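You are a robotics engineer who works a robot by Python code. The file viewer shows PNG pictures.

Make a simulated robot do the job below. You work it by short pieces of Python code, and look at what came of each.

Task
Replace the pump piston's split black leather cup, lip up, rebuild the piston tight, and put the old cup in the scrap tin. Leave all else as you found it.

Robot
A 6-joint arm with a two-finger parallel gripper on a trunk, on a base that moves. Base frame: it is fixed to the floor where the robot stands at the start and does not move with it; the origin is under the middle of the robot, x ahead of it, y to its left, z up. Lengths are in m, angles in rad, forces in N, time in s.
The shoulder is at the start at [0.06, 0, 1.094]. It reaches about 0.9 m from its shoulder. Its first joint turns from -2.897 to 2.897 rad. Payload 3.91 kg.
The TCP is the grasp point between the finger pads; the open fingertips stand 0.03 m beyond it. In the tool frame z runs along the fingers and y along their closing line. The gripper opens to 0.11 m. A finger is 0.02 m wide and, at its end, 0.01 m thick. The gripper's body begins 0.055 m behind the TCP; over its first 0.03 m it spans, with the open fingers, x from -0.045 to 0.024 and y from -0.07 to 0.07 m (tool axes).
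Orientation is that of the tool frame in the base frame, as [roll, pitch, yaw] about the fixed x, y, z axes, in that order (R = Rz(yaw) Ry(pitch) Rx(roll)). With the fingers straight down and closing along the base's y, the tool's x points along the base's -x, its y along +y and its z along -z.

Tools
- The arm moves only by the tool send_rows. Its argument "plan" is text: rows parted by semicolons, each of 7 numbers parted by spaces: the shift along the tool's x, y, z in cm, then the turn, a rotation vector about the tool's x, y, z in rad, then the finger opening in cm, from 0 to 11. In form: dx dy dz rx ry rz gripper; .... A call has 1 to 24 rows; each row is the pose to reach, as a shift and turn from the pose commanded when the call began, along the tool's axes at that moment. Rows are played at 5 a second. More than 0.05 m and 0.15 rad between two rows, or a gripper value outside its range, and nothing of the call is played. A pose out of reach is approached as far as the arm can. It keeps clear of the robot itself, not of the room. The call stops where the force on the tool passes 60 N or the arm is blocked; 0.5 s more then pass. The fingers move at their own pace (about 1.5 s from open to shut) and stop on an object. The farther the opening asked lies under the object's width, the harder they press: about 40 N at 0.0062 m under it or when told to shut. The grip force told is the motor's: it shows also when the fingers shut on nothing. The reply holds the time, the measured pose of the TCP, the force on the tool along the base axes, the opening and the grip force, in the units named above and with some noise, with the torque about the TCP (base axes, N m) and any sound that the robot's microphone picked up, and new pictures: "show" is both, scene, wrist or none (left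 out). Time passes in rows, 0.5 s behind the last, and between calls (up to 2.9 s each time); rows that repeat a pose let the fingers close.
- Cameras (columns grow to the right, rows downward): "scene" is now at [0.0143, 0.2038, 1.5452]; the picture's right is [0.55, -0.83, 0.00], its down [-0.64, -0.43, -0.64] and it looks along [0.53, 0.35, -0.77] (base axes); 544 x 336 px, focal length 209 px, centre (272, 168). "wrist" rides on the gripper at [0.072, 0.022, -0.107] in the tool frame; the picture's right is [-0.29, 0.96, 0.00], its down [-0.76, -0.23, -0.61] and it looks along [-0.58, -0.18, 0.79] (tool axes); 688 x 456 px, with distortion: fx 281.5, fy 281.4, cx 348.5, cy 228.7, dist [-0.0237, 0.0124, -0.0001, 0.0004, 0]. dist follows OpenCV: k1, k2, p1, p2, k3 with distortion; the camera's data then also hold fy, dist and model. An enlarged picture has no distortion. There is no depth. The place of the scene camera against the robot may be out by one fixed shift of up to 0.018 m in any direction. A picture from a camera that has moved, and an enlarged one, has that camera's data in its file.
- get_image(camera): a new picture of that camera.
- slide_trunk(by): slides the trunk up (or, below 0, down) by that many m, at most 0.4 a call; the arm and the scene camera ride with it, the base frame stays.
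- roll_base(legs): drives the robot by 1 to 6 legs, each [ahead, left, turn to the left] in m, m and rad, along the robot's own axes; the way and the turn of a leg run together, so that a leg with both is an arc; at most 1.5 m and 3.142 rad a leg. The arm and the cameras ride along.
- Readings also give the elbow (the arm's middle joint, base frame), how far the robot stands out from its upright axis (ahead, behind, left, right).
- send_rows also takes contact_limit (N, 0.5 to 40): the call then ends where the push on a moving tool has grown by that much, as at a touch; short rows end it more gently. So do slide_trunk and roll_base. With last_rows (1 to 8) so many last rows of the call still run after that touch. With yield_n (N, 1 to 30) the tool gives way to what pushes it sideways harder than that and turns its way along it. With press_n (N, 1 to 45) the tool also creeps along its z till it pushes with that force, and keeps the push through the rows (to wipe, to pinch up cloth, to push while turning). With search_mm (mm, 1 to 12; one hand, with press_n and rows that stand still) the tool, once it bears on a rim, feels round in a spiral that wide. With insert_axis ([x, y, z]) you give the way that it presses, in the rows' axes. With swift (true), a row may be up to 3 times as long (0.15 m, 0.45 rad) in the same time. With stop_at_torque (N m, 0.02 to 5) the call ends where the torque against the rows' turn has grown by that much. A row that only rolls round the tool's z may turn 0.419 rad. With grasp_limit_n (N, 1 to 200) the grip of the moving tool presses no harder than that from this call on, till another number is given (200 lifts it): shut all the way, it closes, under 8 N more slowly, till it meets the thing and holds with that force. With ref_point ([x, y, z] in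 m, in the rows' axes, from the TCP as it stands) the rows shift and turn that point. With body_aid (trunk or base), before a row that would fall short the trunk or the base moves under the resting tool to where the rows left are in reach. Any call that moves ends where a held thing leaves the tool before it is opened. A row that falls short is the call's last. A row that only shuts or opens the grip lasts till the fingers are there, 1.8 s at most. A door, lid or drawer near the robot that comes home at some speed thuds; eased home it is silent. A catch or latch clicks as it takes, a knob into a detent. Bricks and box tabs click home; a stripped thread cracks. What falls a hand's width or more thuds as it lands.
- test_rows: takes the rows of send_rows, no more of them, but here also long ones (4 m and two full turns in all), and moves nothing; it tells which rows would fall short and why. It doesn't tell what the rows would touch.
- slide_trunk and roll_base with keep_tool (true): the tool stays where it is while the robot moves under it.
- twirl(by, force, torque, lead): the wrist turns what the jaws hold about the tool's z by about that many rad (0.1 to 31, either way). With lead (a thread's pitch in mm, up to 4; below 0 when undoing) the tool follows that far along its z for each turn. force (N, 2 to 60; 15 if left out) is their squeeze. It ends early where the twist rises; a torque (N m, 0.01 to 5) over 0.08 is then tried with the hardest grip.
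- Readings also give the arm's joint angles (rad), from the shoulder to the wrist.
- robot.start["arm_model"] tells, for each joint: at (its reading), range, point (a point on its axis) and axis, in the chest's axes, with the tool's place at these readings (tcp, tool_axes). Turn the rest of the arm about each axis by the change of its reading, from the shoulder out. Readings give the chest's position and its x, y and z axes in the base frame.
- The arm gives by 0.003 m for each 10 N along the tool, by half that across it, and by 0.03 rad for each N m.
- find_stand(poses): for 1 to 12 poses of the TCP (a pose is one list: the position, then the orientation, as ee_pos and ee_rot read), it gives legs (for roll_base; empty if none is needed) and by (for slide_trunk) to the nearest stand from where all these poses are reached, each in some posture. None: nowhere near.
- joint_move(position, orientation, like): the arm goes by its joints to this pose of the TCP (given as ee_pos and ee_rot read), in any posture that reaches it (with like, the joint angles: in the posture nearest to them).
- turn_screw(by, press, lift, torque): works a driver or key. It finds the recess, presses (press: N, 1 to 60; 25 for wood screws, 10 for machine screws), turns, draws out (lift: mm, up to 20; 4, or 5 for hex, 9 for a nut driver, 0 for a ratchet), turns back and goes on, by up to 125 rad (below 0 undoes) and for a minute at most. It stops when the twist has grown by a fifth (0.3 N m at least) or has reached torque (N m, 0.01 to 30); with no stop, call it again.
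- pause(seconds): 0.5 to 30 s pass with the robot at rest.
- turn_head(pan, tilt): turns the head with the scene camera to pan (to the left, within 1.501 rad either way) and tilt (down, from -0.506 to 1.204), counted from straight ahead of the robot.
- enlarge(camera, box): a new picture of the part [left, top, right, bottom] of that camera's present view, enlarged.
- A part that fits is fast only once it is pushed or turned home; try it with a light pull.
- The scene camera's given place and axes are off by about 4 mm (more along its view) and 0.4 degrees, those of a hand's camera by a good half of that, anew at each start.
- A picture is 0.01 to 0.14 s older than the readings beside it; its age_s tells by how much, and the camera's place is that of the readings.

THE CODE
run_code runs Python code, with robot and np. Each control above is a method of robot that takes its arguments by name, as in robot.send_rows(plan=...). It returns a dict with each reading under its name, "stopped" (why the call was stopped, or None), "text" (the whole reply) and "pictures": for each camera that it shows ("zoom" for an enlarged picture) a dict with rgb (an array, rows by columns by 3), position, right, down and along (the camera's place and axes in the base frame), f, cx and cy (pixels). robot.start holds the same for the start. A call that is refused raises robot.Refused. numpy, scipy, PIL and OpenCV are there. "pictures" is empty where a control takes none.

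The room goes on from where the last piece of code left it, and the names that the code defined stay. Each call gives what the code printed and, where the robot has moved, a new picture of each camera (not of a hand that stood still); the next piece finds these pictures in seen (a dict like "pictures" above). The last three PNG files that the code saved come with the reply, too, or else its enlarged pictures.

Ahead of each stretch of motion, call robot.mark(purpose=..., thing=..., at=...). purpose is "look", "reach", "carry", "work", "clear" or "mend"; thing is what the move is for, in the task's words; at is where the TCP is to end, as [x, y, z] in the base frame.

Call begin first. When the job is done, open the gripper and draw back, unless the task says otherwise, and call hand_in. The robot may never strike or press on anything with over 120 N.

Request:
begin()

```text
The code runs in /workdir/runs/start0.
clock: 0.0
ee_pos: [0.2806, 0.2831, 1.0161]
ee_rot: [-3.14, 0.0, 3.14]
force: [-0.4, -0.6, -0.7]
torque: [0.0, -0.01, 0.02]
gripper_width: 0.1098
grip_force: 0.1
joint angles: [-0.908, 0.372, 0.0, 1.831, 0.0, 0.939, 0.908]
elbow: [0.1222, 0.0836, 1.4439]
trunk travel left (down, up): [-0.534, 0.056]
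robot x, y, heading: [-0.0036, -0.0014, -0.001]
stands out: [0.337, 0.296, 0.353, 0.296]
chest position: [-0.0004, -0.0001, 1.094]
chest axes: [[1.0, 0.0, -0.0002], [0.0, 1.0, -0.0011], [0.0002, 0.0011, 1.0]]
head pan, tilt: [0.588, 0.878]
at 0 s; pictures: scene, wrist
```

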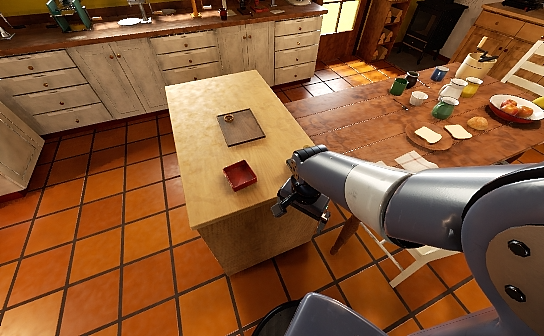

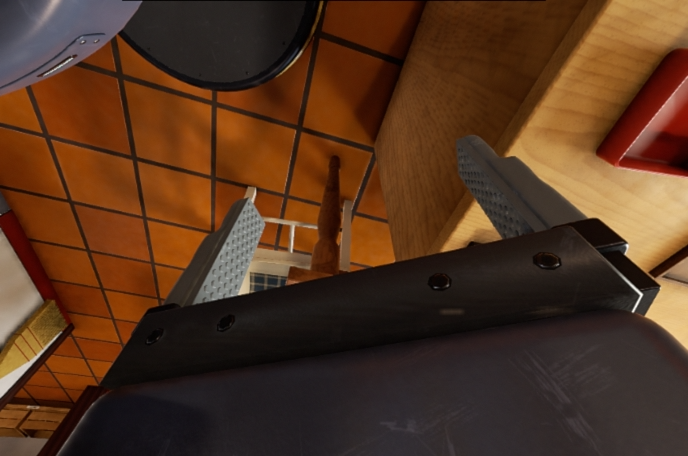

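```python
print(robot.start.keys())
print(robot.start['arm_model'])
from PIL import Image
def save(p,name):
    Image.fromarray(p['rgb']).save(name)
r=robot.enlarge(camera='scene',box=[200,90,320,200])
p=r['pictures']['zoom']; print({k:v for k,v in p.items() if k!='rgb'}, p['rgb'].shape); save(p,'a.png')
r=robot.enlarge(camera='scene',box=[205,100,275,155])
p=r['pictures']['zoom']; save(p,'b.png')
print({k:v for k,v in robot.start['pictures']['scene'].items() if k!='rgb'})
print({k:v for k,v in robot.start['pictures']['wrist'].items() if k!='rgb'})
```

```text
dict_keys(['stopped', 'text', 'clock', 'ee_pos', 'ee_rot', 'force', 'torque', 'gripper_width', 'grip_force', 'joint angles', 'elbow', 'trunk travel left (down, up)', 'robot x, y, heading', 'stands out', 'chest position', 'chest axes', 'head pan, tilt', 'pictures', 'arm_model'])
{'at': [-0.90757, 0.37193, 0.0, 1.83015, -0.00017, 0.93934, 0.90792], 'range': [[-2.86234, 2.86234], [-1.46608, 2.05949], [0.0, 0.0], [0.03491, 2.6529], [-2.86234, 2.86234], [-2.00713, 2.00713], [-3.00197, 3.00197]], 'point': [[0.0598, -0.001, -0.1655], [0.0598, -0.0012, 0.0002], [0.0842, 0.03, 0.1019], [0.124, 0.0807, 0.3503], [0.1665, 0.1352, 0.2627], [0.2801, 0.2807, 0.128], [0.2801, 0.2808, 0.058]], 'axis': [[0.0002, 0.0011, -1.0], [-0.788, 0.6156, 0.0005], [0.0, 0.0, 0.0], [-0.788, 0.6156, 0.0005], [0.4971, 0.6368, -0.5894], [-0.7881, 0.6156, 0.0004], [0.0004, 0.001, -1.0]], 'slides': [False, False, False, False, False, False, False], 'tcp': [0.2802, 0.2809, -0.077], 'tool_axes': [[-1.0, 0.0001, -0.0004], [0.0001, 1.0, 0.001], [0.0004, 0.001, -1.0]]}
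{'position': array([0.0143, 0.2038, 1.5452]), 'right': array([ 5.542e-01, -8.324e-01,  8.000e-04]), 'down': array([-0.6408, -0.4273, -0.6378]), 'along': array([ 0.5312,  0.353 , -0.7702]), 'f': 638.9, 'cx': 308.7, 'cy': 238.3, 'age_s': 0.03} (336, 544, 3)
{'position': array([0.0143, 0.2038, 1.5452]), 'right': array([ 5.542e-01, -8.324e-01,  8.000e-04]), 'down': array([-0.6408, -0.4273, -0.6378]), 'along': array([ 0.5312,  0.353 , -0.7702]), 'f': 209.2, 'cx': 272.0, 'cy': 168.0, 'age_s': 0.03}
{'position': array([0.2074, 0.3053, 1.1241]), 'right': array([ 2.905e-01,  9.569e-01, -7.000e-04]), 'down': array([ 0.7592, -0.2301,  0.6087]), 'along': array([ 0.5824, -0.1773, -0.7933]), 'f': 281.5, 'cx': 348.5, 'cy': 228.7, 'fy': 281.4, 'dist': array([-0.0237,  0.0124, -0.0001,  0.0004,  0.    ]), 'model': 'radial', 'age_s': 0.026}
at 0 s; pictures: a.png, b.png
```

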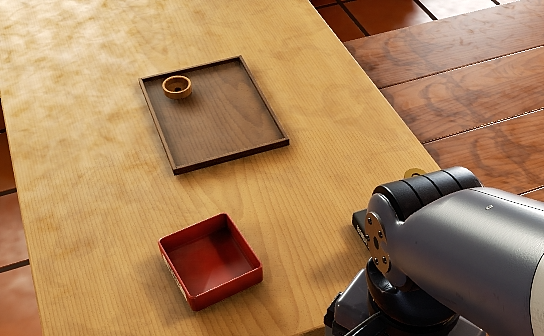

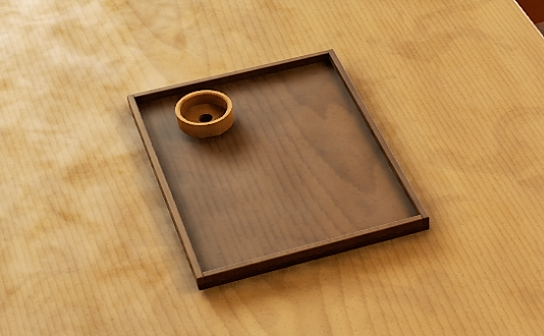

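```python
r=robot.enlarge(camera='scene',box=[260,125,330,185])
p=r['pictures']['zoom']; save(p,'a.png')
r=robot.enlarge(camera='scene',box=[210,145,280,200])
p=r['pictures']['zoom']; save(p,'b.png')
r=robot.enlarge(camera='scene',box=[140,50,380,290])
p=r['pictures']['zoom']; save(p,'c.png')
```

```text
at 0 s; pictures: a.png, b.png, c.png
```

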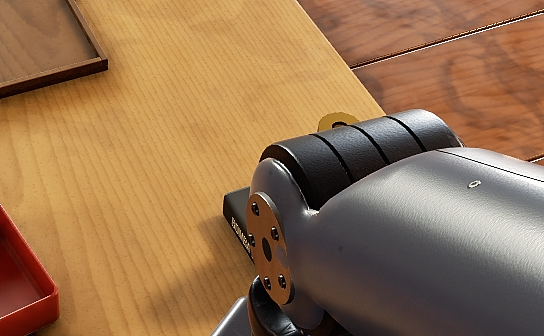

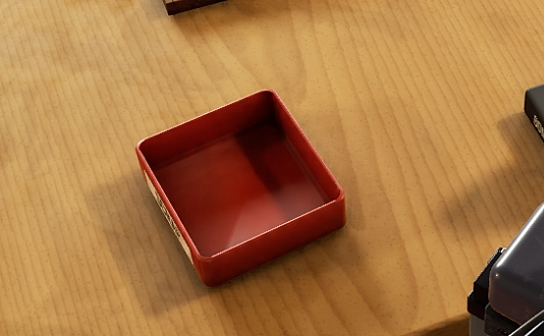

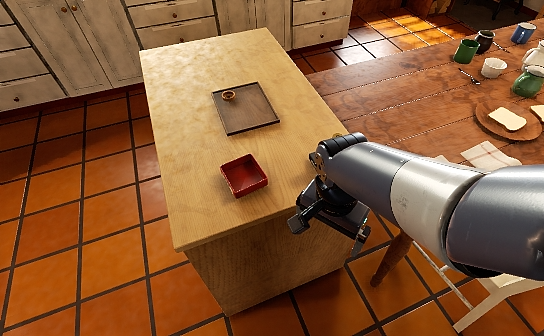

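```python
import cv2
from scipy.spatial.transform import Rotation as Rot
np.set_printoptions(precision=4,suppress=True)
def ray(p,u,v):
    fy=p.get('fy',p['f'])
    if 'dist' in p and p['dist'] is not None:
        K=np.array([[p['f'],0,p['cx']],[0,fy,p['cy']],[0,0,1.]])
        x,y=cv2.undistortPoints(np.array([[[u,v]]],float),K,np.array(p['dist'],float))[0,0]
    else:
        x=(u-p['cx'])/p['f']; y=(v-p['cy'])/fy
    d=np.array(p['along'])+x*np.array(p['right'])+y*np.array(p['down'])
    return np.array(p['position'],float), d/np.linalg.norm(d)
def onz(p,u,v,z):
    o,d=ray(p,u,v); return o+d*(z-o[2])/d[2]
def tri(rs):
    A=np.zeros((3,3));b=np.zeros(3)
    for o,d in rs:
        M=np.eye(3)-np.outer(d,d);A+=M;b+=M@o
    X=np.linalg.solve(A,b)
    return X,[float(np.linalg.norm(np.cross(X-o,d))) for o,d in rs]
def proj(p,X):
    X=np.atleast_2d(X)-np.array(p['position'])
    R=np.array([p['right'],p['down'],p['along']]); c=X@R.T
    fy=p.get('fy',p['f'])
    K=np.array([[p['f'],0,p['cx']],[0,fy,p['cy']],[0,0,1.]])
    d=np.array(p['dist'],float) if p.get('dist') is not None else np.zeros(5)
    return cv2.projectPoints(c.reshape(-1,1,3),np.zeros(3),np.zeros(3),K,d)[0].reshape(-1,2)
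S0=robot.start['pictures']['scene'];W0=robot.start['pictures']['wrist']
Ptin=robot.enlarge(camera='scene',box=[210,145,280,200])['pictures']['zoom']
print(tri([ray(Ptin,343,197),ray(W0,598,152)]))
print(tri([ray(Ptin,203,258),ray(W0,678,50)]))
for z in (0.8,0.85,0.9):
    print(z,'table',[onz(S0,*q,z) for q in [(190,226),(166,86),(256,69),(313,143)]])
    print(' tray',onz(S0,241,127,z),'cup',onz(S0,229,118,z+0.01),'tin',onz(S0,240,175,z+.02),'stand',onz(S0,287,161,z+0.02),'top',onz(S0,306,147,z+0.12))
```

```text
(array([0.4718, 0.604 , 0.738 ]), [0.008770673652083602, 0.00877067365208349])
(array([0.3463, 0.63  , 0.7791]), [0.00999518196570252, 0.009995181965702487])
0.8 table [array([0.1215, 0.6449, 0.8   ]), array([0.7322, 1.5526, 0.8   ]), array([1.2743, 1.1883, 0.8   ]), array([0.7837, 0.4626, 0.8   ])]
 tray [0.6779 0.8506 0.8   ] cup [0.693  0.9489 0.81  ] tin [0.4036 0.6307 0.82  ] stand [0.588  0.5017 0.82  ] top [0.6214 0.4346 0.92  ]
0.85 table [array([0.1143, 0.6153, 0.85  ]), array([0.6841, 1.4621, 0.85  ]), array([1.1898, 1.1223, 0.85  ]), array([0.7321, 0.4452, 0.85  ])]
 tray [0.6334 0.8072 0.85  ] cup [0.6468 0.8982 0.86  ] tin [0.3768 0.6013 0.87  ] stand [0.5485 0.4812 0.87  ] top [0.5728 0.4161 0.97  ]
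0.9 table [array([0.1071, 0.5857, 0.9   ]), array([0.6359, 1.3716, 0.9   ]), array([1.1052, 1.0562, 0.9   ]), array([0.6805, 0.4278, 0.9   ])]
 tray [0.5889 0.7638 0.9   ] cup [0.6007 0.8475 0.91  ] tin [0.3499 0.5718 0.92  ] stand [0.5089 0.4606 0.92  ] top [0.5243 0.3977 1.02  ]
at 0 s; pictures: 007_zoom.png
```

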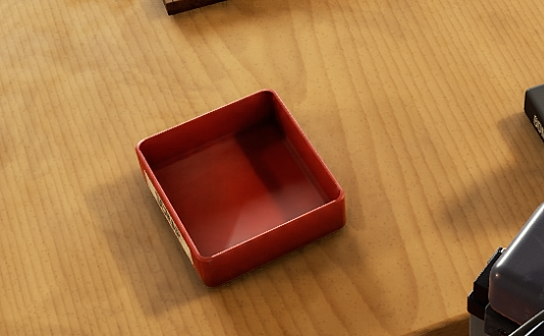

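```python
Pw=robot.enlarge(camera='wrist',box=[400,0,688,280])['pictures']['zoom']; save(Pw,'a.png')
Ps=robot.enlarge(camera='scene',box=[180,150,310,240])['pictures']['zoom']; save(Ps,'b.png')
for z in (0.78,0.8,0.83,0.85,0.88,0.9,0.92):
    print(z,[onz(Ptin,*q,z)[:2] for q in [(343,197),(203,258),(137,146),(272,90)]],'|',onz(W0,598,152,z)[:2],onz(W0,678,50,z)[:2])
```

```text
0.78 [array([0.4572, 0.5826]), array([0.3566, 0.634 ]), array([0.4086, 0.7447]), array([0.5124, 0.694 ])] | [0.4341 0.5711] [0.3356 0.623 ]
0.8 [array([0.4456, 0.5727]), array([0.3476, 0.6228]), array([0.3983, 0.7306]), array([0.4994, 0.6812])] | [0.4209 0.5557] [0.3281 0.6045]
0.83 [array([0.4283, 0.5579]), array([0.3342, 0.6059]), array([0.3828, 0.7094]), array([0.4798, 0.662 ])] | [0.4011 0.5325] [0.3169 0.5768]
0.85 [array([0.4167, 0.548 ]), array([0.3253, 0.5947]), array([0.3725, 0.6952]), array([0.4668, 0.6491])] | [0.388  0.5171] [0.3095 0.5583]
0.88 [array([0.3993, 0.5331]), array([0.3119, 0.5778]), array([0.3571, 0.674 ]), array([0.4473, 0.6299])] | [0.3682 0.4939] [0.2983 0.5306]
0.9 [array([0.3877, 0.5232]), array([0.3029, 0.5665]), array([0.3468, 0.6599]), array([0.4343, 0.6171])] | [0.355  0.4784] [0.2909 0.5122]
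0.92 [array([0.3762, 0.5133]), array([0.294 , 0.5553]), array([0.3364, 0.6458]), array([0.4213, 0.6043])] | [0.3419 0.463 ] [0.2834 0.4937]
at 0 s; pictures: a.png, b.png
```

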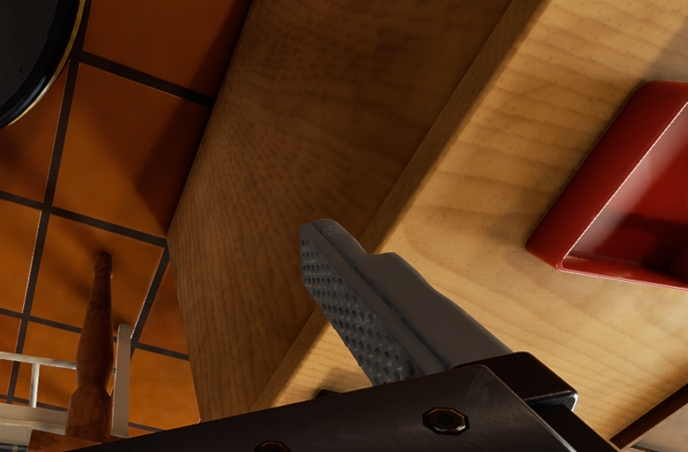

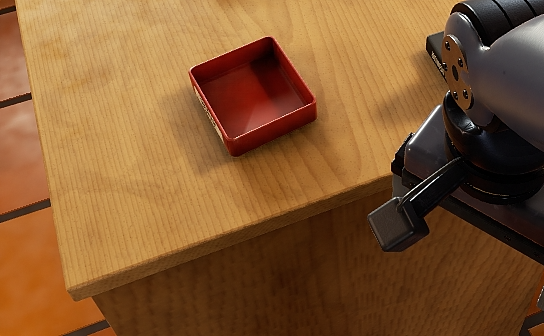

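```python
print(tri([ray(Ptin,343,197),ray(Pw,559,268)]))
print(tri([ray(Ptin,345,224),ray(Pw,526,247)]))
print(tri([ray(Ptin,208,287),ray(Pw,648,81)]))
for z in (0.73,0.75,0.77):
    print(z,'table',[onz(S0,*q,z) for q in [(190,226),(166,86),(256,69),(313,143)]])
    print(' edge',onz(Ps,67,288,z),onz(Ps,390,176,z),'|',onz(Pw,378,250,z),onz(Pw,548,2,z),onz(Pw,272,406,z))
    print(' tray',onz(S0,241,127,z),'cup',onz(S0,229,118,z+0.01),'tin',onz(S0,240,175,z+.02),'stand',onz(S0,287,161,z+0.02),'top',onz(S0,306,147,z+0.12),onz(S0,306,147,z+0.16))
```

```text
(array([0.4301, 0.5604, 0.8253]), [0.0008959555846144232, 0.0008959555846144647])
(array([0.4318, 0.5633, 0.7875]), [0.0018042713922718002, 0.001804271392271709])
(array([0.3293, 0.6045, 0.7976]), [0.00248686858878583, 0.0024868685887858306])
0.73 table [array([0.1316, 0.6864, 0.73  ]), array([0.7997, 1.6792, 0.73  ]), array([1.3927, 1.2808, 0.73  ]), array([0.856 , 0.4869, 0.73  ])]
 edge [0.1283 0.6823 0.73  ] [0.4452 0.4649 0.73  ] | [0.4317 0.4785 0.73  ] [0.2792 0.5825 0.73  ] [0.5984 0.3661 0.73  ]
 tray [0.7402 0.9113 0.73  ] cup [0.7576 1.0198 0.74  ] tin [0.4412 0.6719 0.75  ] stand [0.6434 0.5305 0.75  ] top [0.6894 0.4604 0.85  ] [0.6505 0.4456 0.89  ]
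0.75 table [array([0.1287, 0.6745, 0.75  ]), array([0.7804, 1.6431, 0.75  ]), array([1.3589, 1.2544, 0.75  ]), array([0.8354, 0.4799, 0.75  ])]
 edge [0.1255 0.6706 0.75  ] [0.4347 0.4585 0.75  ] | [0.4203 0.4697 0.75  ] [0.2755 0.5684 0.75  ] [0.5785 0.363  0.75  ]
 tray [0.7224 0.894  0.75  ] cup [0.7392 0.9995 0.76  ] tin [0.4304 0.6601 0.77  ] stand [0.6276 0.5223 0.77  ] top [0.6699 0.453  0.87  ] [0.6311 0.4383 0.91  ]
0.77 table [array([0.1258, 0.6627, 0.77  ]), array([0.7611, 1.6069, 0.77  ]), array([1.3251, 1.228 , 0.77  ]), array([0.8147, 0.473 , 0.77  ])]
 edge [0.1227 0.6588 0.77  ] [0.4241 0.4521 0.77  ] | [0.4089 0.4609 0.77  ] [0.2719 0.5544 0.77  ] [0.5587 0.3599 0.77  ]
 tray [0.7046 0.8766 0.77  ] cup [0.7207 0.9793 0.78  ] tin [0.4197 0.6484 0.79  ] stand [0.6117 0.514  0.79  ] top [0.6505 0.4456 0.89  ] [0.6117 0.4309 0.93  ]
at 0 s; pictures: none, as the robot has not moved
```

```python
for n,q in dict(chairleg=(392,285),tableleg=(333,252),islandL=(228,275),islandR=(308,239)).items():
    print(n,onz(S0,*q,0))
for n,q in dict(chairleg=(252,189),chairleg2=(348,203),tableleg=(335,158),islandR=(374,148)).items():
    print('w',n,onz(W0,*q,0))
dn=[np.pi,0,np.pi]
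P=[0.61,0.43,0.93];C=[0.70,0.96,0.81];T=[0.41,0.635,0.86]
for ps in ([P],[P,T],[C],[P,C,T]):
    r=robot.find_stand(poses=[p+dn for p in ps]); print(r['text'])
```

```text
chairleg [ 0.6874 -0.2948  0.    ]
tableleg [0.6701 0.1115 0.    ]
islandL [0.1367 0.6399 0.    ]
islandR [0.6551 0.3052 0.    ]
w chairleg [ 0.6869 -0.3006  0.    ]
w chairleg2 [0.8861 0.0961 0.    ]
w tableleg [0.6557 0.1089 0.    ]
w islandR [0.6609 0.277  0.    ]
legs: [[0.075, 0.15, 0.0]]
by: 0.0
legs: [[0.075, 0.15, 0.0]]
by: 0.0
legs: [[0.075, 1.125, 0.0]]
by: 0.0
legs: None
by: None
at 0 s; pictures: scene, wrist
```

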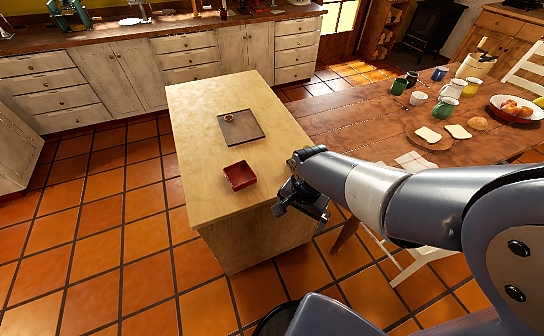

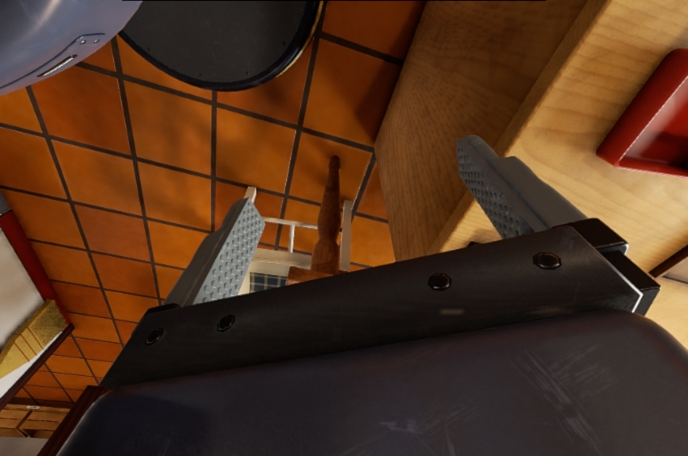

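```python
th=0.6
tgt=np.array([0.209,0.184])
c,s=np.cos(th/2),np.sin(th/2)
al=np.array([[c,s],[-s,c]])@tgt/(s/(th/2))
print(al)
c,s=np.cos(th),np.sin(th)
e=tgt+np.array([[c,-s],[s,c]])@np.array([0.281,0.283])
robot.mark(purpose='reach',thing='pump piston',at=[float(e[0]),float(e[1]),1.016])
r=robot.roll_base(legs=[[float(al[0]),float(al[1]),th]])
print(r['text'])
```

```text
[0.2579 0.1157]
clock: 2.1
ee_pos: [0.2766, 0.5759, 1.0174]
ee_rot: [-3.139, -0.001, -2.537]
force: [0.4, 0.9, 0.2]
torque: [-0.01, 0.0, 0.01]
gripper_width: 0.1098
grip_force: 0.0
joint angles: [-0.908, 0.37, 0.0, 1.831, 0.0, 0.941, 0.908]
elbow: [0.2609, 0.3229, 1.4446]
trunk travel left (down, up): [-0.534, 0.056]
robot x, y, heading: [0.2079, 0.1851, 0.605]
stands out: [0.337, 0.296, 0.352, 0.296]
chest position: [0.2053, 0.1849, 1.0945]
chest axes: [[0.8235, 0.5674, 0.0002], [-0.5674, 0.8235, -0.0008], [-0.0006, 0.0005, 1.0]]
head pan, tilt: [0.588, 0.878]
at 2 s; pictures: scene, wrist
```

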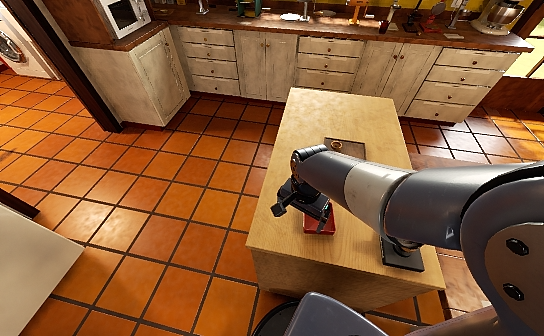

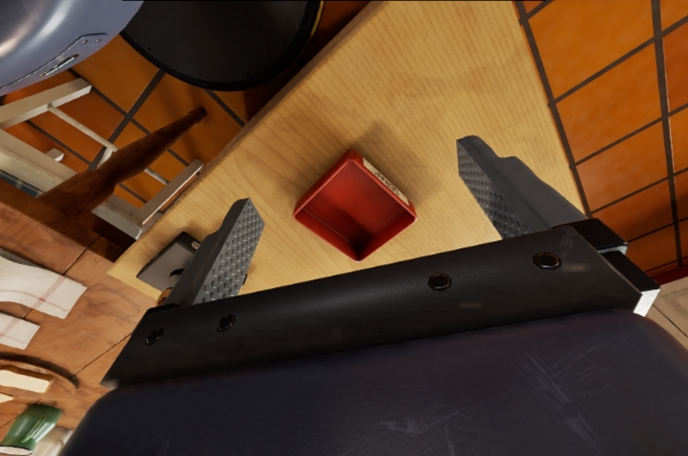

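```python
S1=seen['scene'];W1=seen['wrist']
Z1=robot.enlarge(camera='scene',box=[360,215,450,280])['pictures']['zoom']; save(Z1,'a.png')
Z2=robot.enlarge(camera='wrist',box=[110,210,290,330])['pictures']['zoom']; save(Z2,'b.png')
Z3=robot.enlarge(camera='scene',box=[305,120,385,170])['pictures']['zoom']; save(Z3,'c.png')
```

```text
at 2 s; pictures: a.png, b.png, c.png
```

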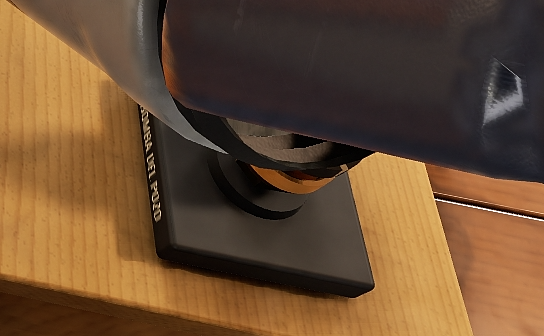

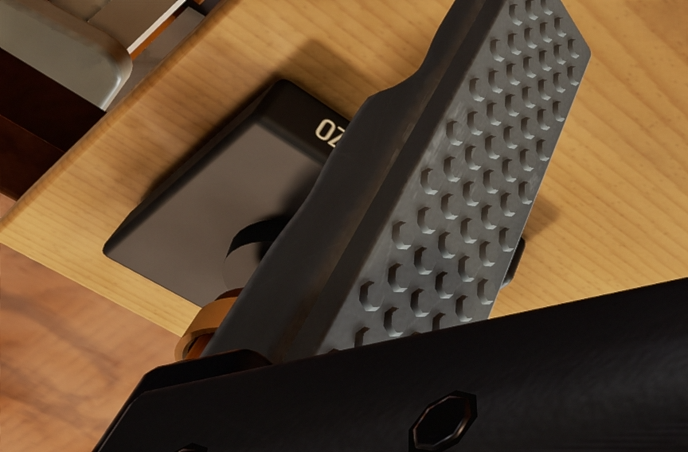

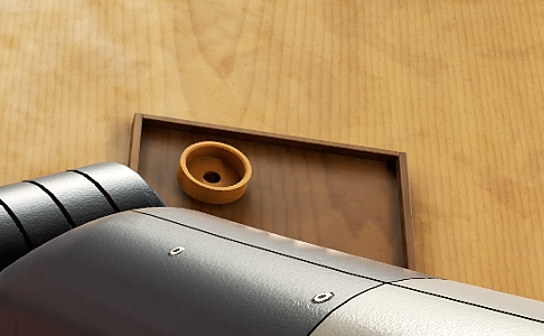

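```python
print('corner NR top',tri([ray(Z1,374,288),ray(Z2,103,251)]))
print('corner NL top',tri([ray(Z1,165,249),ray(Z2,256,116)]))
print('corner NL bot',tri([ray(Z1,158,258),ray(Z2,280,78)]))
for z in (0.805,0.81,0.82): print(z,onz(Z1,165,249,z),onz(Z1,374,288,z),'boss',onz(Z1,256,178,z))
for z in (0.9,0.92,0.94,0.96): print(onz(S0,307,147.6,z))
print('cup',tri([ray(Z3,215,166),ray(S0,228.8,117.5)]))
print('tin',tri([ray(W1,293,214),ray(Pw,559,268),ray(Ptin,343,197)]),tri([ray(W1,358,261),ray(Ptin,272,90)]),tri([ray(W1,417,214),ray(Ptin,137,146)]),tri([ray(W1,350,152),ray(Ptin,203,258)]))
```

```text
corner NR top (array([0.6144, 0.3381, 0.828 ]), [0.001976044734303028, 0.0019760447343029875])
corner NL top (array([0.5095, 0.4044, 0.8337]), [0.00011539530770603428, 0.00011539530770609808])
corner NL bot (array([0.5139, 0.4022, 0.8094]), [0.0018433105840810222, 0.0018433105840810564])
0.805 [0.526  0.4063 0.805 ] [0.6328 0.3386 0.805 ] boss [0.6139 0.4197 0.805 ]
0.81 [0.5232 0.4059 0.81  ] [0.6292 0.3387 0.81  ] boss [0.6105 0.4193 0.81  ]
0.82 [0.5174 0.4053 0.82  ] [0.6221 0.339  0.82  ] boss [0.6036 0.4184 0.82  ]
[0.6399 0.4366 0.9   ]
[0.6205 0.4294 0.92  ]
[0.6011 0.4222 0.94  ]
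[0.5818 0.4149 0.96  ]
cup (array([0.6607, 0.9168, 0.8458]), [0.0017953614074312336, 0.0017953614074308958])
tin (array([0.418 , 0.5493, 0.8397]), [0.004580851490345526, 0.0010862853690082337, 0.004713890925436914]) (array([0.4712, 0.6538, 0.8369]), [0.004126636049343332, 0.004126636049343527]) (array([0.3632, 0.6877, 0.8562]), [0.005608660464735428, 0.005608660464735382]) (array([0.3128, 0.5867, 0.8635]), [0.005985819296320069, 0.005985819296320015])
at 2 s; pictures: none, as the robot has not moved
```

```python
last=r
def Rm(e): return Rot.from_euler('xyz',e)
def down(yaw): return Rm([np.pi,0,yaw])
cmd={'p':np.array(last['ee_pos']),'R':Rm(last['ee_rot']),'g':11.0}
def brief(r):
    print('stop:',r['stopped'],'| pos',r['ee_pos'],'rot',r['ee_rot'],'F',r['force'],'T',r['torque'],'w',r['gripper_width'],'gf',r['grip_force'],'q',r['joint angles'])
def rows_of(poses):
    out=[]
    for p,R,g in poses:
        d=cmd['R'].inv().apply(np.array(p)-cmd['p'])*100
        rv=(cmd['R'].inv()*R).as_rotvec()
        out.append(' '.join('%.4f'%x for x in [*d,*rv,g]))
    return '; '.join(out)
def path(wps,step=0.04,rstep=0.13,smooth=0.0,nmin=2,ease=True):
    """wps: list of (p,R,g); polyline from the commanded pose, corners rounded, eased"""
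    P=[(cmd['p'],cmd['R'],cmd['g'])]+[(np.array(p,float),R,g) for p,R,g in wps]
    L=[max(np.linalg.norm(b[0]-a[0])/step,(a[1].inv()*b[1]).magnitude()/rstep,1e-3) for a,b in zip(P,P[1:])]
    cum=np.r_[0,np.cumsum(L)];T=cum[-1]
    def at(s):
        s=min(max(s,0),T);i=min(np.searchsorted(cum,s,side='right')-1,len(L)-1);t=(s-cum[i])/L[i];a,b=P[i],P[i+1]
        return a[0]+(b[0]-a[0])*t, a[1]*Rot.from_rotvec((a[1].inv()*b[1]).as_rotvec()*t), a[2]+(b[2]-a[2])*t
    n=nmin
    while True:
        w=np.array([min(1,(i+1)/2.5,(n-i)/3.0) for i in range(n)]) if ease else np.ones(n)
        if w.sum()>=T: break
        n+=1
    ss=np.cumsum(w)/w.sum()*T;out=[]
    for s in ss:
        p,R,g=at(s)
        h=min(smooth,s,T-s)
        if h>1e-6: p=np.mean([at(s+k*h)[0] for k in np.linspace(-1,1,9)],axis=0)
        out.append((p,R,g))
    return out
def send(poses,**kw):
    global last
    r=robot.send_rows(plan=rows_of(poses),**kw); last=r
    if r['stopped'] is None:
        cmd['p'],cmd['R'],cmd['g']=np.array(poses[-1][0],float),poses[-1][1],poses[-1][2]
    else:
        cmd['p'],cmd['R'],cmd['g']=np.array(r['ee_pos']),Rm(r['ee_rot']),poses[-1][2]
    brief(r); return r
def sync(r):
    global last
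    last=r; cmd['p'],cmd['R']=np.array(r['ee_pos']),Rm(r['ee_rot'])
def mark(pu,th,at): robot.mark(purpose=pu,thing=th,at=[float(x) for x in at])
def zoom(cam,box,name=None):
    p=robot.enlarge(camera=cam,box=[int(round(b)) for b in box])['pictures']['zoom']
    if name: save(p,name)
    return p
def zoom_at(cam,pic,X,hw,name=None):
    u,v=proj(pic,X)[0]; H,W=pic['rgb'].shape[:2]; hh=hw*H/W
    u=min(max(u,hw),W-hw); v=min(max(v,hh),H-hh)
    return zoom(cam,[u-hw,v-hh,u+hw,v+hh],name)
Y0=-2.537
mark('reach','piston nut',[0.59,0.422,1.04])
r=robot.turn_head(pan=-0.1,tilt=0.88)
r=send(path([([0.45,0.49,1.04],down(Y0),10),([0.59,0.422,1.04],down(Y0),9)],smooth=1),show='both')
S2=r['pictures']['scene'];W2=r['pictures']['wrist']
Z4=zoom_at('scene',S2,[0.595,0.42,0.91],45,'a.png')
Z5=zoom_at('wrist',W2,[0.595,0.42,0.92],110,'b.png')
```

```text
stop: None | pos [0.5903, 0.4198, 1.0399] rot [-3.141, 0.002, -2.538] F [0.7, -0.7, -0.2] T [0.01, 0.02, 0.01] w 0.0904 gf 0.1 q [0.058, 0.403, 0.0, 1.7, 0.0, 1.035, -0.059]
at 6 s; pictures: scene, wrist, a.png, b.png
```

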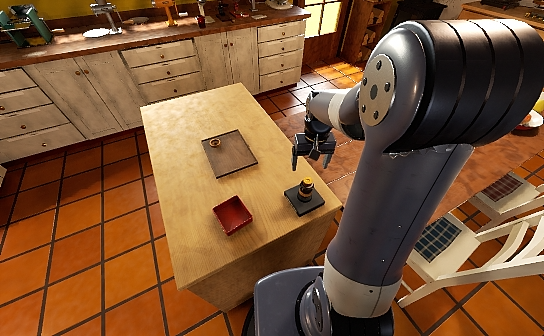

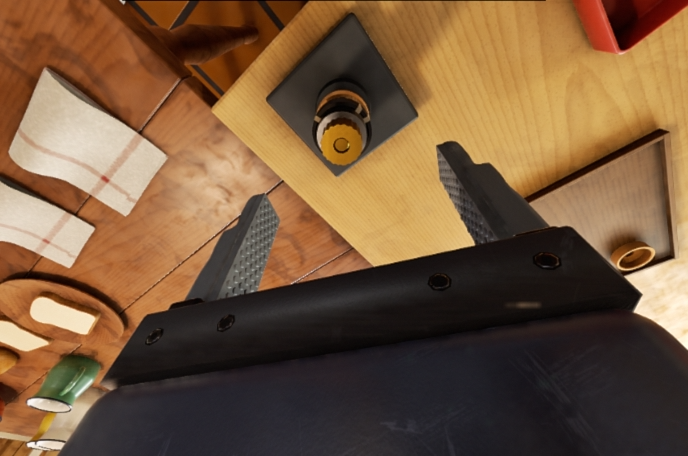

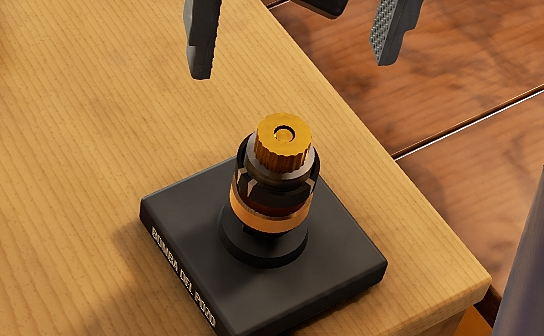

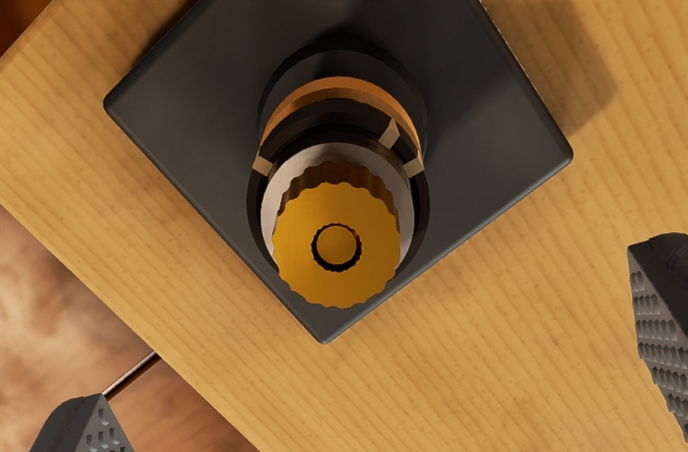

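```python
print('nut top',tri([ray(Z4,284,133),ray(Z5,336,245)]), tri([ray(Z4,284,133),ray(Z5,336,245),ray(S0,307,147.6)]))
N=tri([ray(Z4,284,133),ray(Z5,336,245)])[0]
def up(p,name,k=2,box=None):
    im=Image.fromarray(p['rgb'])
    if box: im=im.crop(box)
    im.resize((im.width*k,im.height*k),Image.LANCZOS).save(name)
def gam(p,g=0.6):
    q=dict(p); q['rgb']=(255*(p['rgb']/255.)**g).astype(np.uint8); return q
Z6=zoom_at('scene',S2,N-[0,0,0.03],26); up(gam(Z6),'a.png')
Z7=zoom_at('wrist',W2,N-[0,0,0.025],62); up(gam(Z7),'b.png')
Z8=zoom('wrist',[580,222,688,294]); up(Z8,'c.png')
print(Z6['f'],Z7['f'],Z8['f'],Z6['position'],Z7['position'])
```

```text
nut top (array([0.5844, 0.4161, 0.9626]), [0.0009306272709711504, 0.0009306272709710814]) (array([0.5875, 0.4169, 0.9557]), [0.0018902153044957695, 0.0010987911194199375, 0.0011411945948644755])
2188.2 1537.2 1748.5 [0.149  0.3194 1.5454] [0.5167 0.3984 1.1462]
at 6 s; pictures: a.png, b.png, c.png
```

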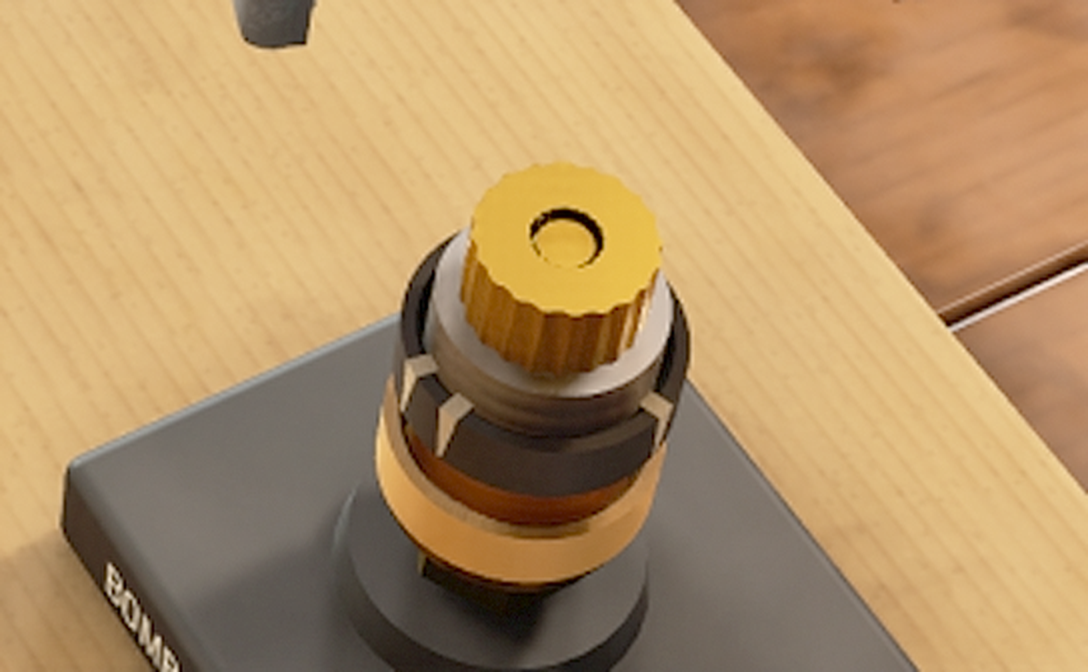

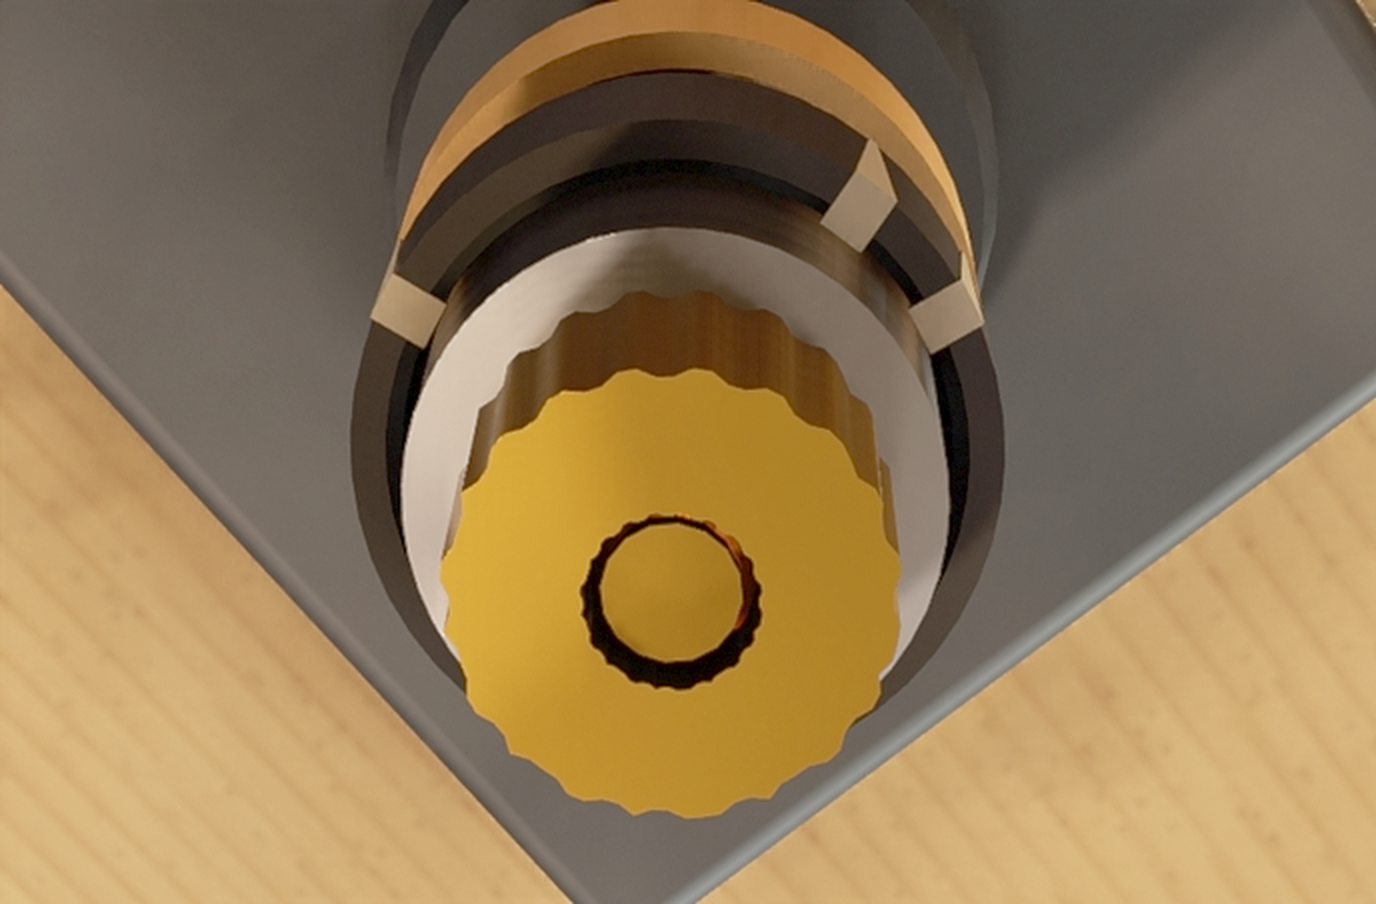

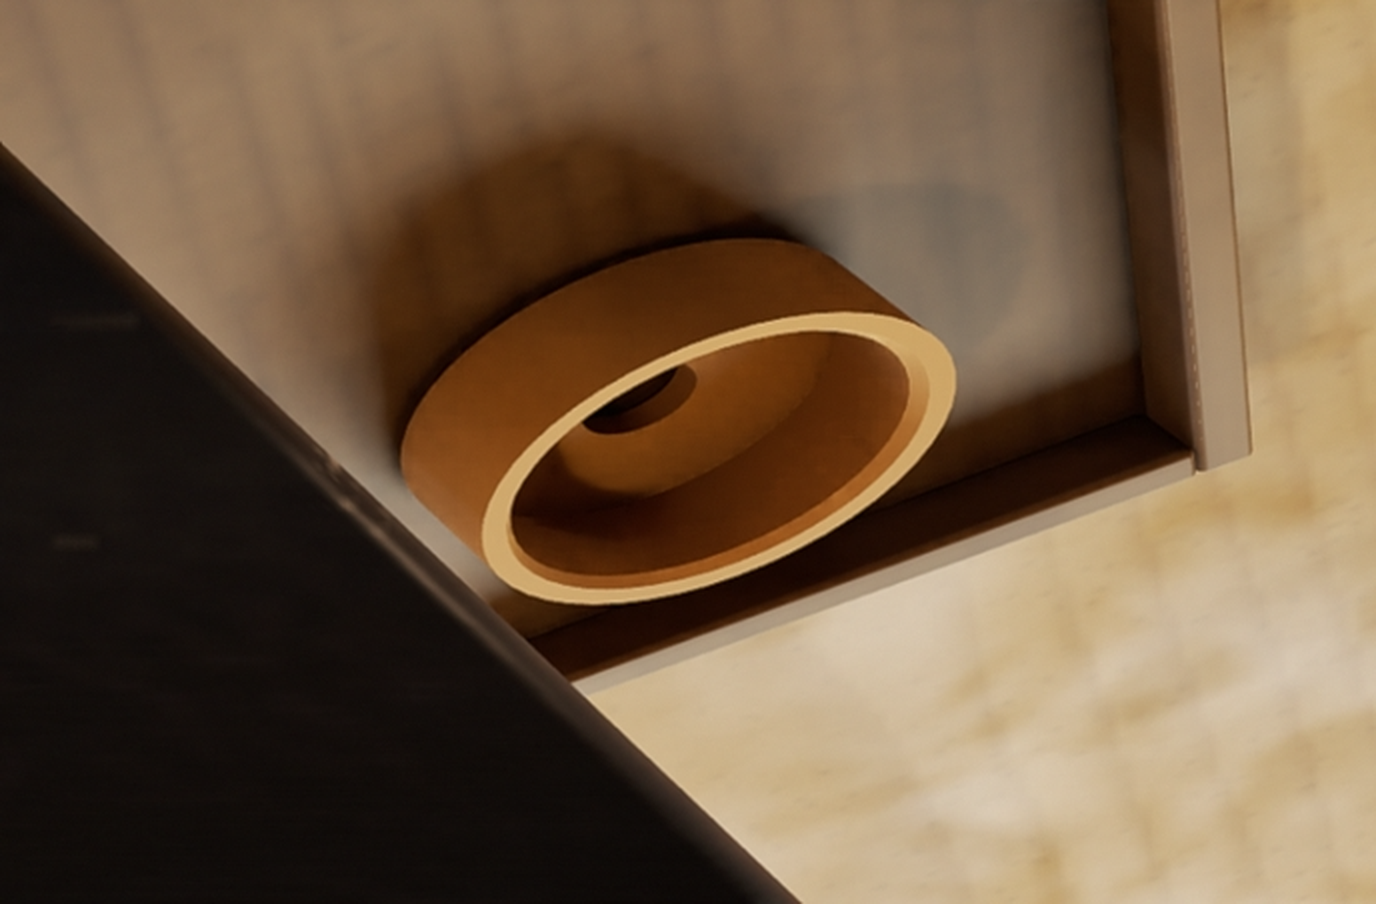

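```python
from scipy.optimize import least_squares
def h2(L): return [((u+.5)/2-.5,(v+.5)/2-.5) for u,v in L]
obs7=dict(nutT=h2([(441,578),(901,570),(632,368),(697,367),(700,819),(635,815),(510,752),(841,755),(462,490),(882,480)]),
 hole=h2([(582,598),(762,600),(672,513),(672,688)]),
 stud=h2([(601,592),(743,592),(672,524),(672,661)]),
 nutB=h2([(645,291),(706,292),(775,306),(828,345),(866,400),(577,313),(517,352),(482,405)]),
 folT=h2([(672,227),(401,490),(949,490),(470,312),(880,320),(420,600),(930,610)]),
 cupT=h2([(672,119),(351,450),(1004,450),(402,620),(935,640),(500,175)]),
 cupI=h2([(672,160),(386,450),(968,450)]),
 cupB=h2([(685,72),(500,133),(860,125)]))
obs6=dict(nutT=h2([(469,238),(662,238),(566,161),(560,316)]),nutB=h2([(550,377)]),folT=h2([(548,394),(433,295),(672,310)]),
 cupT=h2([(545,454),(401,330),(690,345)]),cupB=h2([(540,497)]))
def fit_stack(p,obs,ztop):
    names=['x','y','rn','rh','zs','rs','zf','rf','zc','rc','ri','zb']
    x0=[.585,.416,.015,.006,ztop-.002,.005,ztop-.016,.019,ztop-.028,.024,.021,ztop-.044]
    def res(x):
        d=dict(zip(names,x))
        m=dict(nutT=(ztop,d['rn']),hole=(ztop,d['rh']),stud=(d['zs'],d['rs']),nutB=(d['zf'],d['rn']),folT=(d['zf'],d['rf']),cupT=(d['zc'],d['rc']),cupI=(d['zc'],d['ri']),cupB=(d['zb'],d['rc']))
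        o=[]
        for k,L in obs.items():
            for u,v in L: o.append(np.linalg.norm(onz(p,u,v,m[k][0])[:2]-x[:2])-m[k][1])
        return np.r_[o,1e-3*(x-np.array(x0))]*1000
    s=least_squares(res,x0); print({k:round(float(v),4) for k,v in zip(names,s.x)},'rms',np.sqrt(np.mean(s.fun**2)))
for zt in (0.955,0.96):
    fit_stack(Z7,obs7,zt); fit_stack(Z6,obs6,zt)
# fingertips seen by scene camera
Rt=Rm(last['ee_rot']);pt=np.array(last['ee_pos'])
for sy in (1,-1):
    print(proj(Z4,[pt+Rt.apply([sx*0.01,sy*yy,0.03]) for sx in (1,-1) for yy in (0.045,0.055)]).round(1).tolist())
    print(' w',proj(W2,[pt+Rt.apply([sx*0.01,sy*yy,0.03]) for sx in (1,-1) for yy in (0.045,0.055)]).round(1).tolist())
Z9=zoom('scene',[283,135,343,175]); up(gam(Z9),'a.png')
Z10=zoom('scene',[190,125,270,180]); up(Z10,'b.png')
up(W2,'c.png')
```

```text
{'x': 0.5879, 'y': 0.4162, 'rn': 0.0149, 'rh': 0.0057, 'zs': 0.9535, 'rs': 0.0045, 'zf': 0.9391, 'rf': 0.0187, 'zc': 0.9295, 'rc': 0.0228, 'ri': 0.0204, 'zb': 0.9156} rms 0.1440587409770217
{'x': 0.5895, 'y': 0.418, 'rn': 0.0162, 'rh': 0.006, 'zs': 0.953, 'rs': 0.005, 'zf': 0.9378, 'rf': 0.0201, 'zc': 0.9272, 'rc': 0.0248, 'ri': 0.021, 'zb': 0.914} rms 0.08444773476100056
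{'x': 0.5861, 'y': 0.4157, 'rn': 0.0145, 'rh': 0.0056, 'zs': 0.9585, 'rs': 0.0044, 'zf': 0.9445, 'rf': 0.0182, 'zc': 0.9352, 'rc': 0.0222, 'ri': 0.0199, 'zb': 0.9216} rms 0.1402923222671326
{'x': 0.5858, 'y': 0.4172, 'rn': 0.0161, 'rh': 0.006, 'zs': 0.958, 'rs': 0.005, 'zf': 0.9429, 'rf': 0.0199, 'zc': 0.9325, 'rc': 0.0245, 'ri': 0.021, 'zb': 0.9194} rms 0.08372744069948318
[[217.4, 92.8], [199.2, 94.3], [211.1, 64.5], [193.2, 65.9]]
 w [[424.1, 149.2], [444.2, 143.6], [429.1, 183.1], [447.7, 178.4]]
[[379.9, 79.9], [397.8, 78.5], [370.7, 52.0], [388.2, 50.6]]
 w [[262.4, 194.2], [246.5, 198.6], [277.9, 221.9], [262.9, 225.8]]
at 6 s; pictures: a.png, b.png, c.png
```

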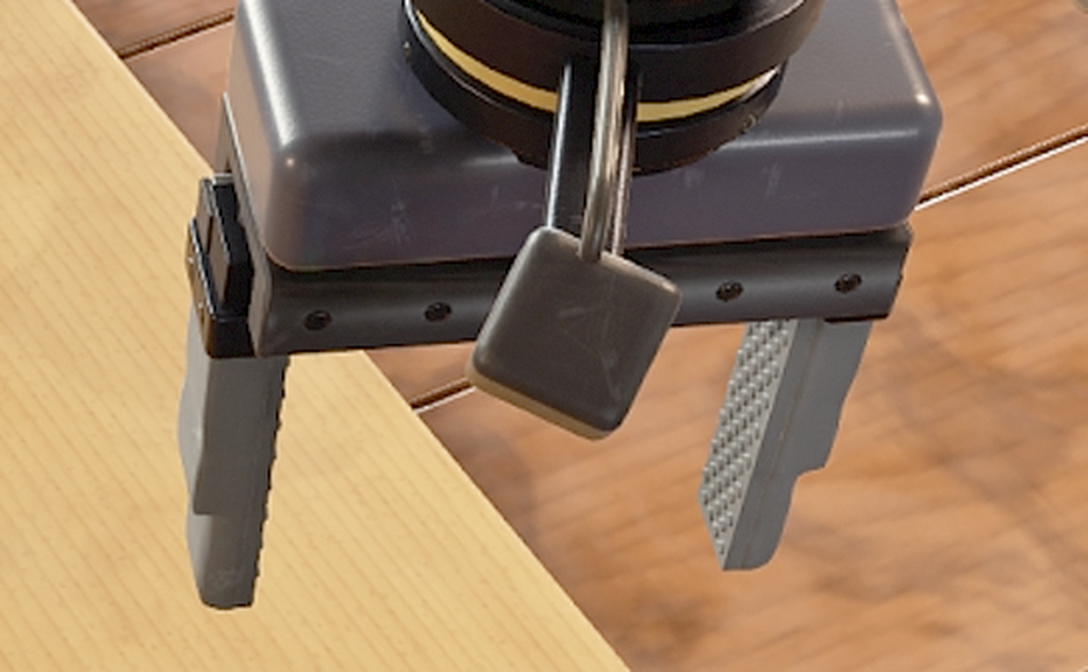

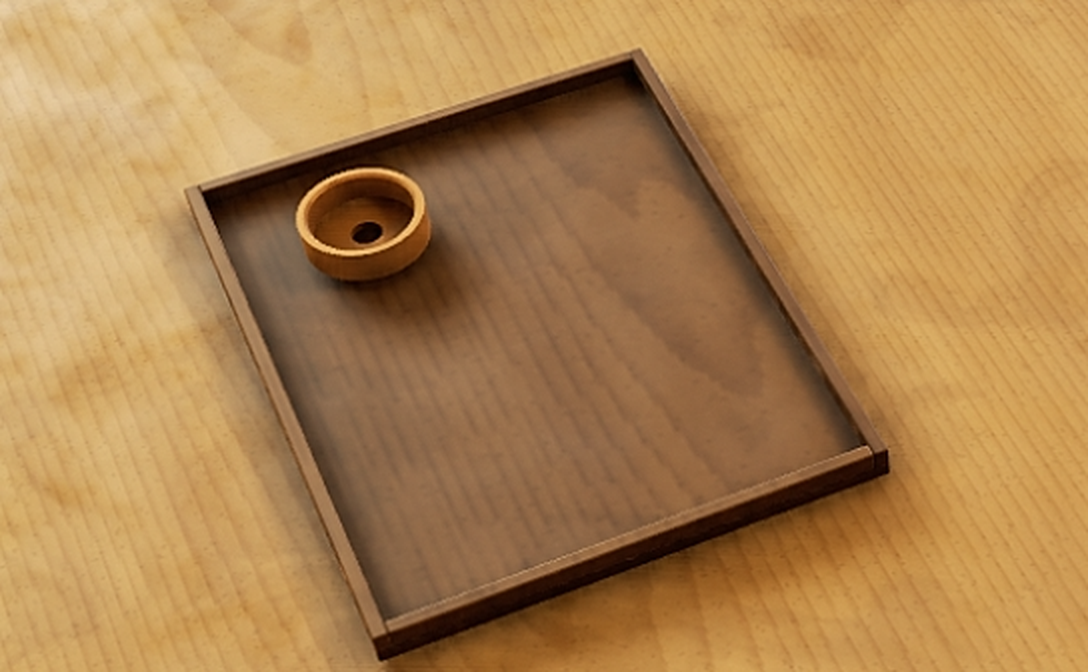

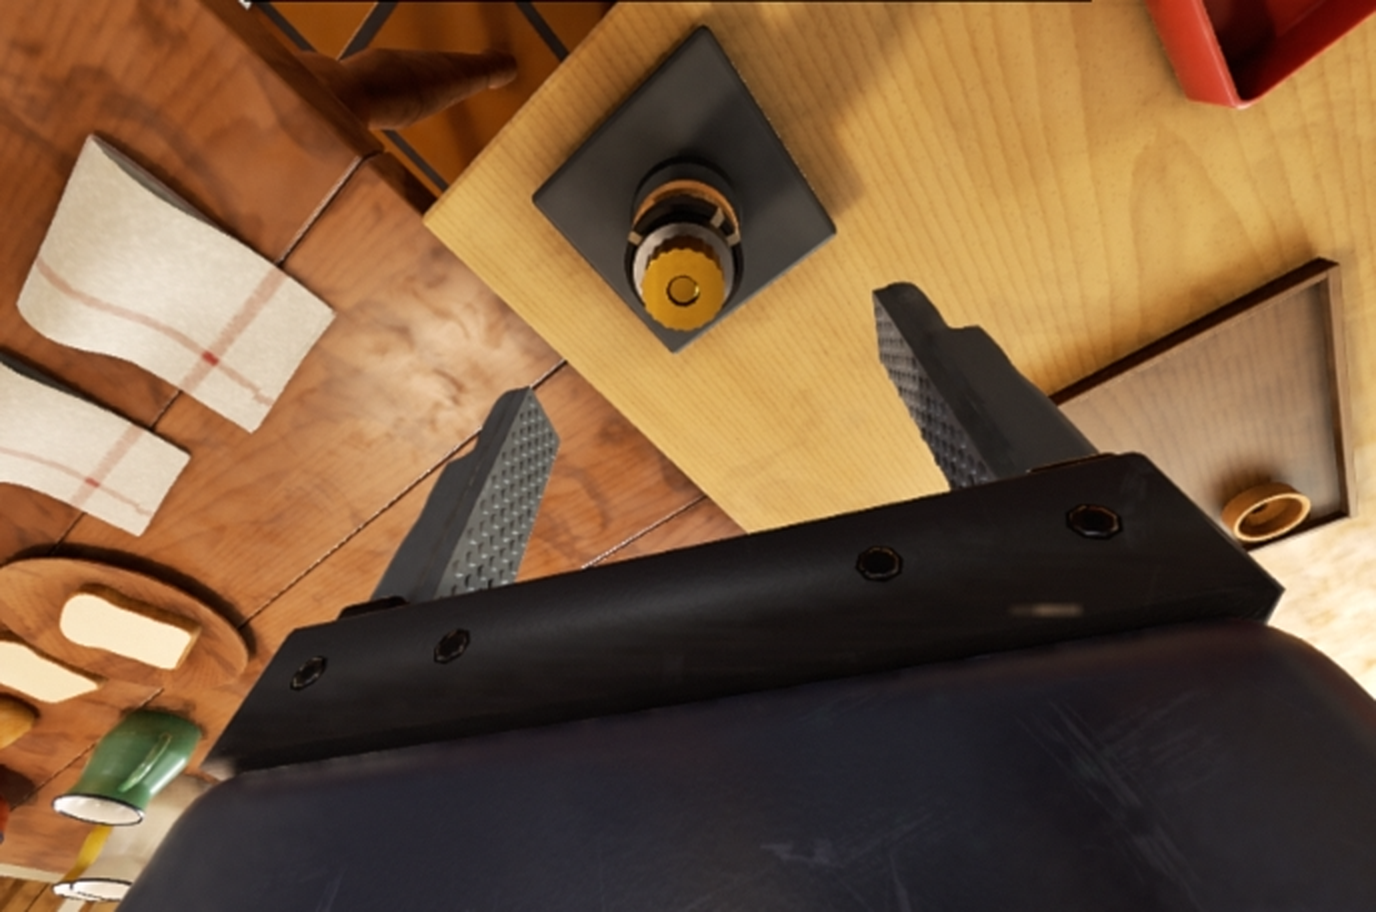

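```python
FA=[(0.0904,zoom('wrist',[400,120,490,190]),zoom('wrist',[220,175,310,235]),dict(last))]
mark('reach','piston nut',[0.594,0.418,0.98])
r=send(path([([0.594,0.4195,0.98],down(Y0),5.0)],step=0.02,nmin=5),show='both')
S3=r['pictures']['scene'];W3=r['pictures']['wrist'];R3=r
Z11=zoom_at('wrist',W3,[0.5947,0.418,0.92],75); up(gam(Z11),'a.png')
Z12=zoom('wrist',[270,130,430,236]); up(gam(Z12),'b.png')
Z13=zoom_at('scene',S3,[0.59,0.418,0.95],35); up(gam(Z13),'c.png')
print(Z11['position'],Z11['along'],W3['position'],W3['along'])
```

```text
stop: None | pos [0.5956, 0.4188, 0.9798] rot [-3.139, -0.005, -2.536] F [0.0, -0.2, 0.0] T [0.02, 0.01, 0.02] w 0.05 gf 0.1 q [0.068, 0.524, 0.0, 1.747, -0.003, 0.873, -0.066]
[0.5215 0.397  1.0878] [ 0.5771  0.1836 -0.7957] [0.5215 0.397  1.0878] [ 0.5771  0.1836 -0.7957]
at 8 s; pictures: scene, wrist, a.png, b.png, c.png
```

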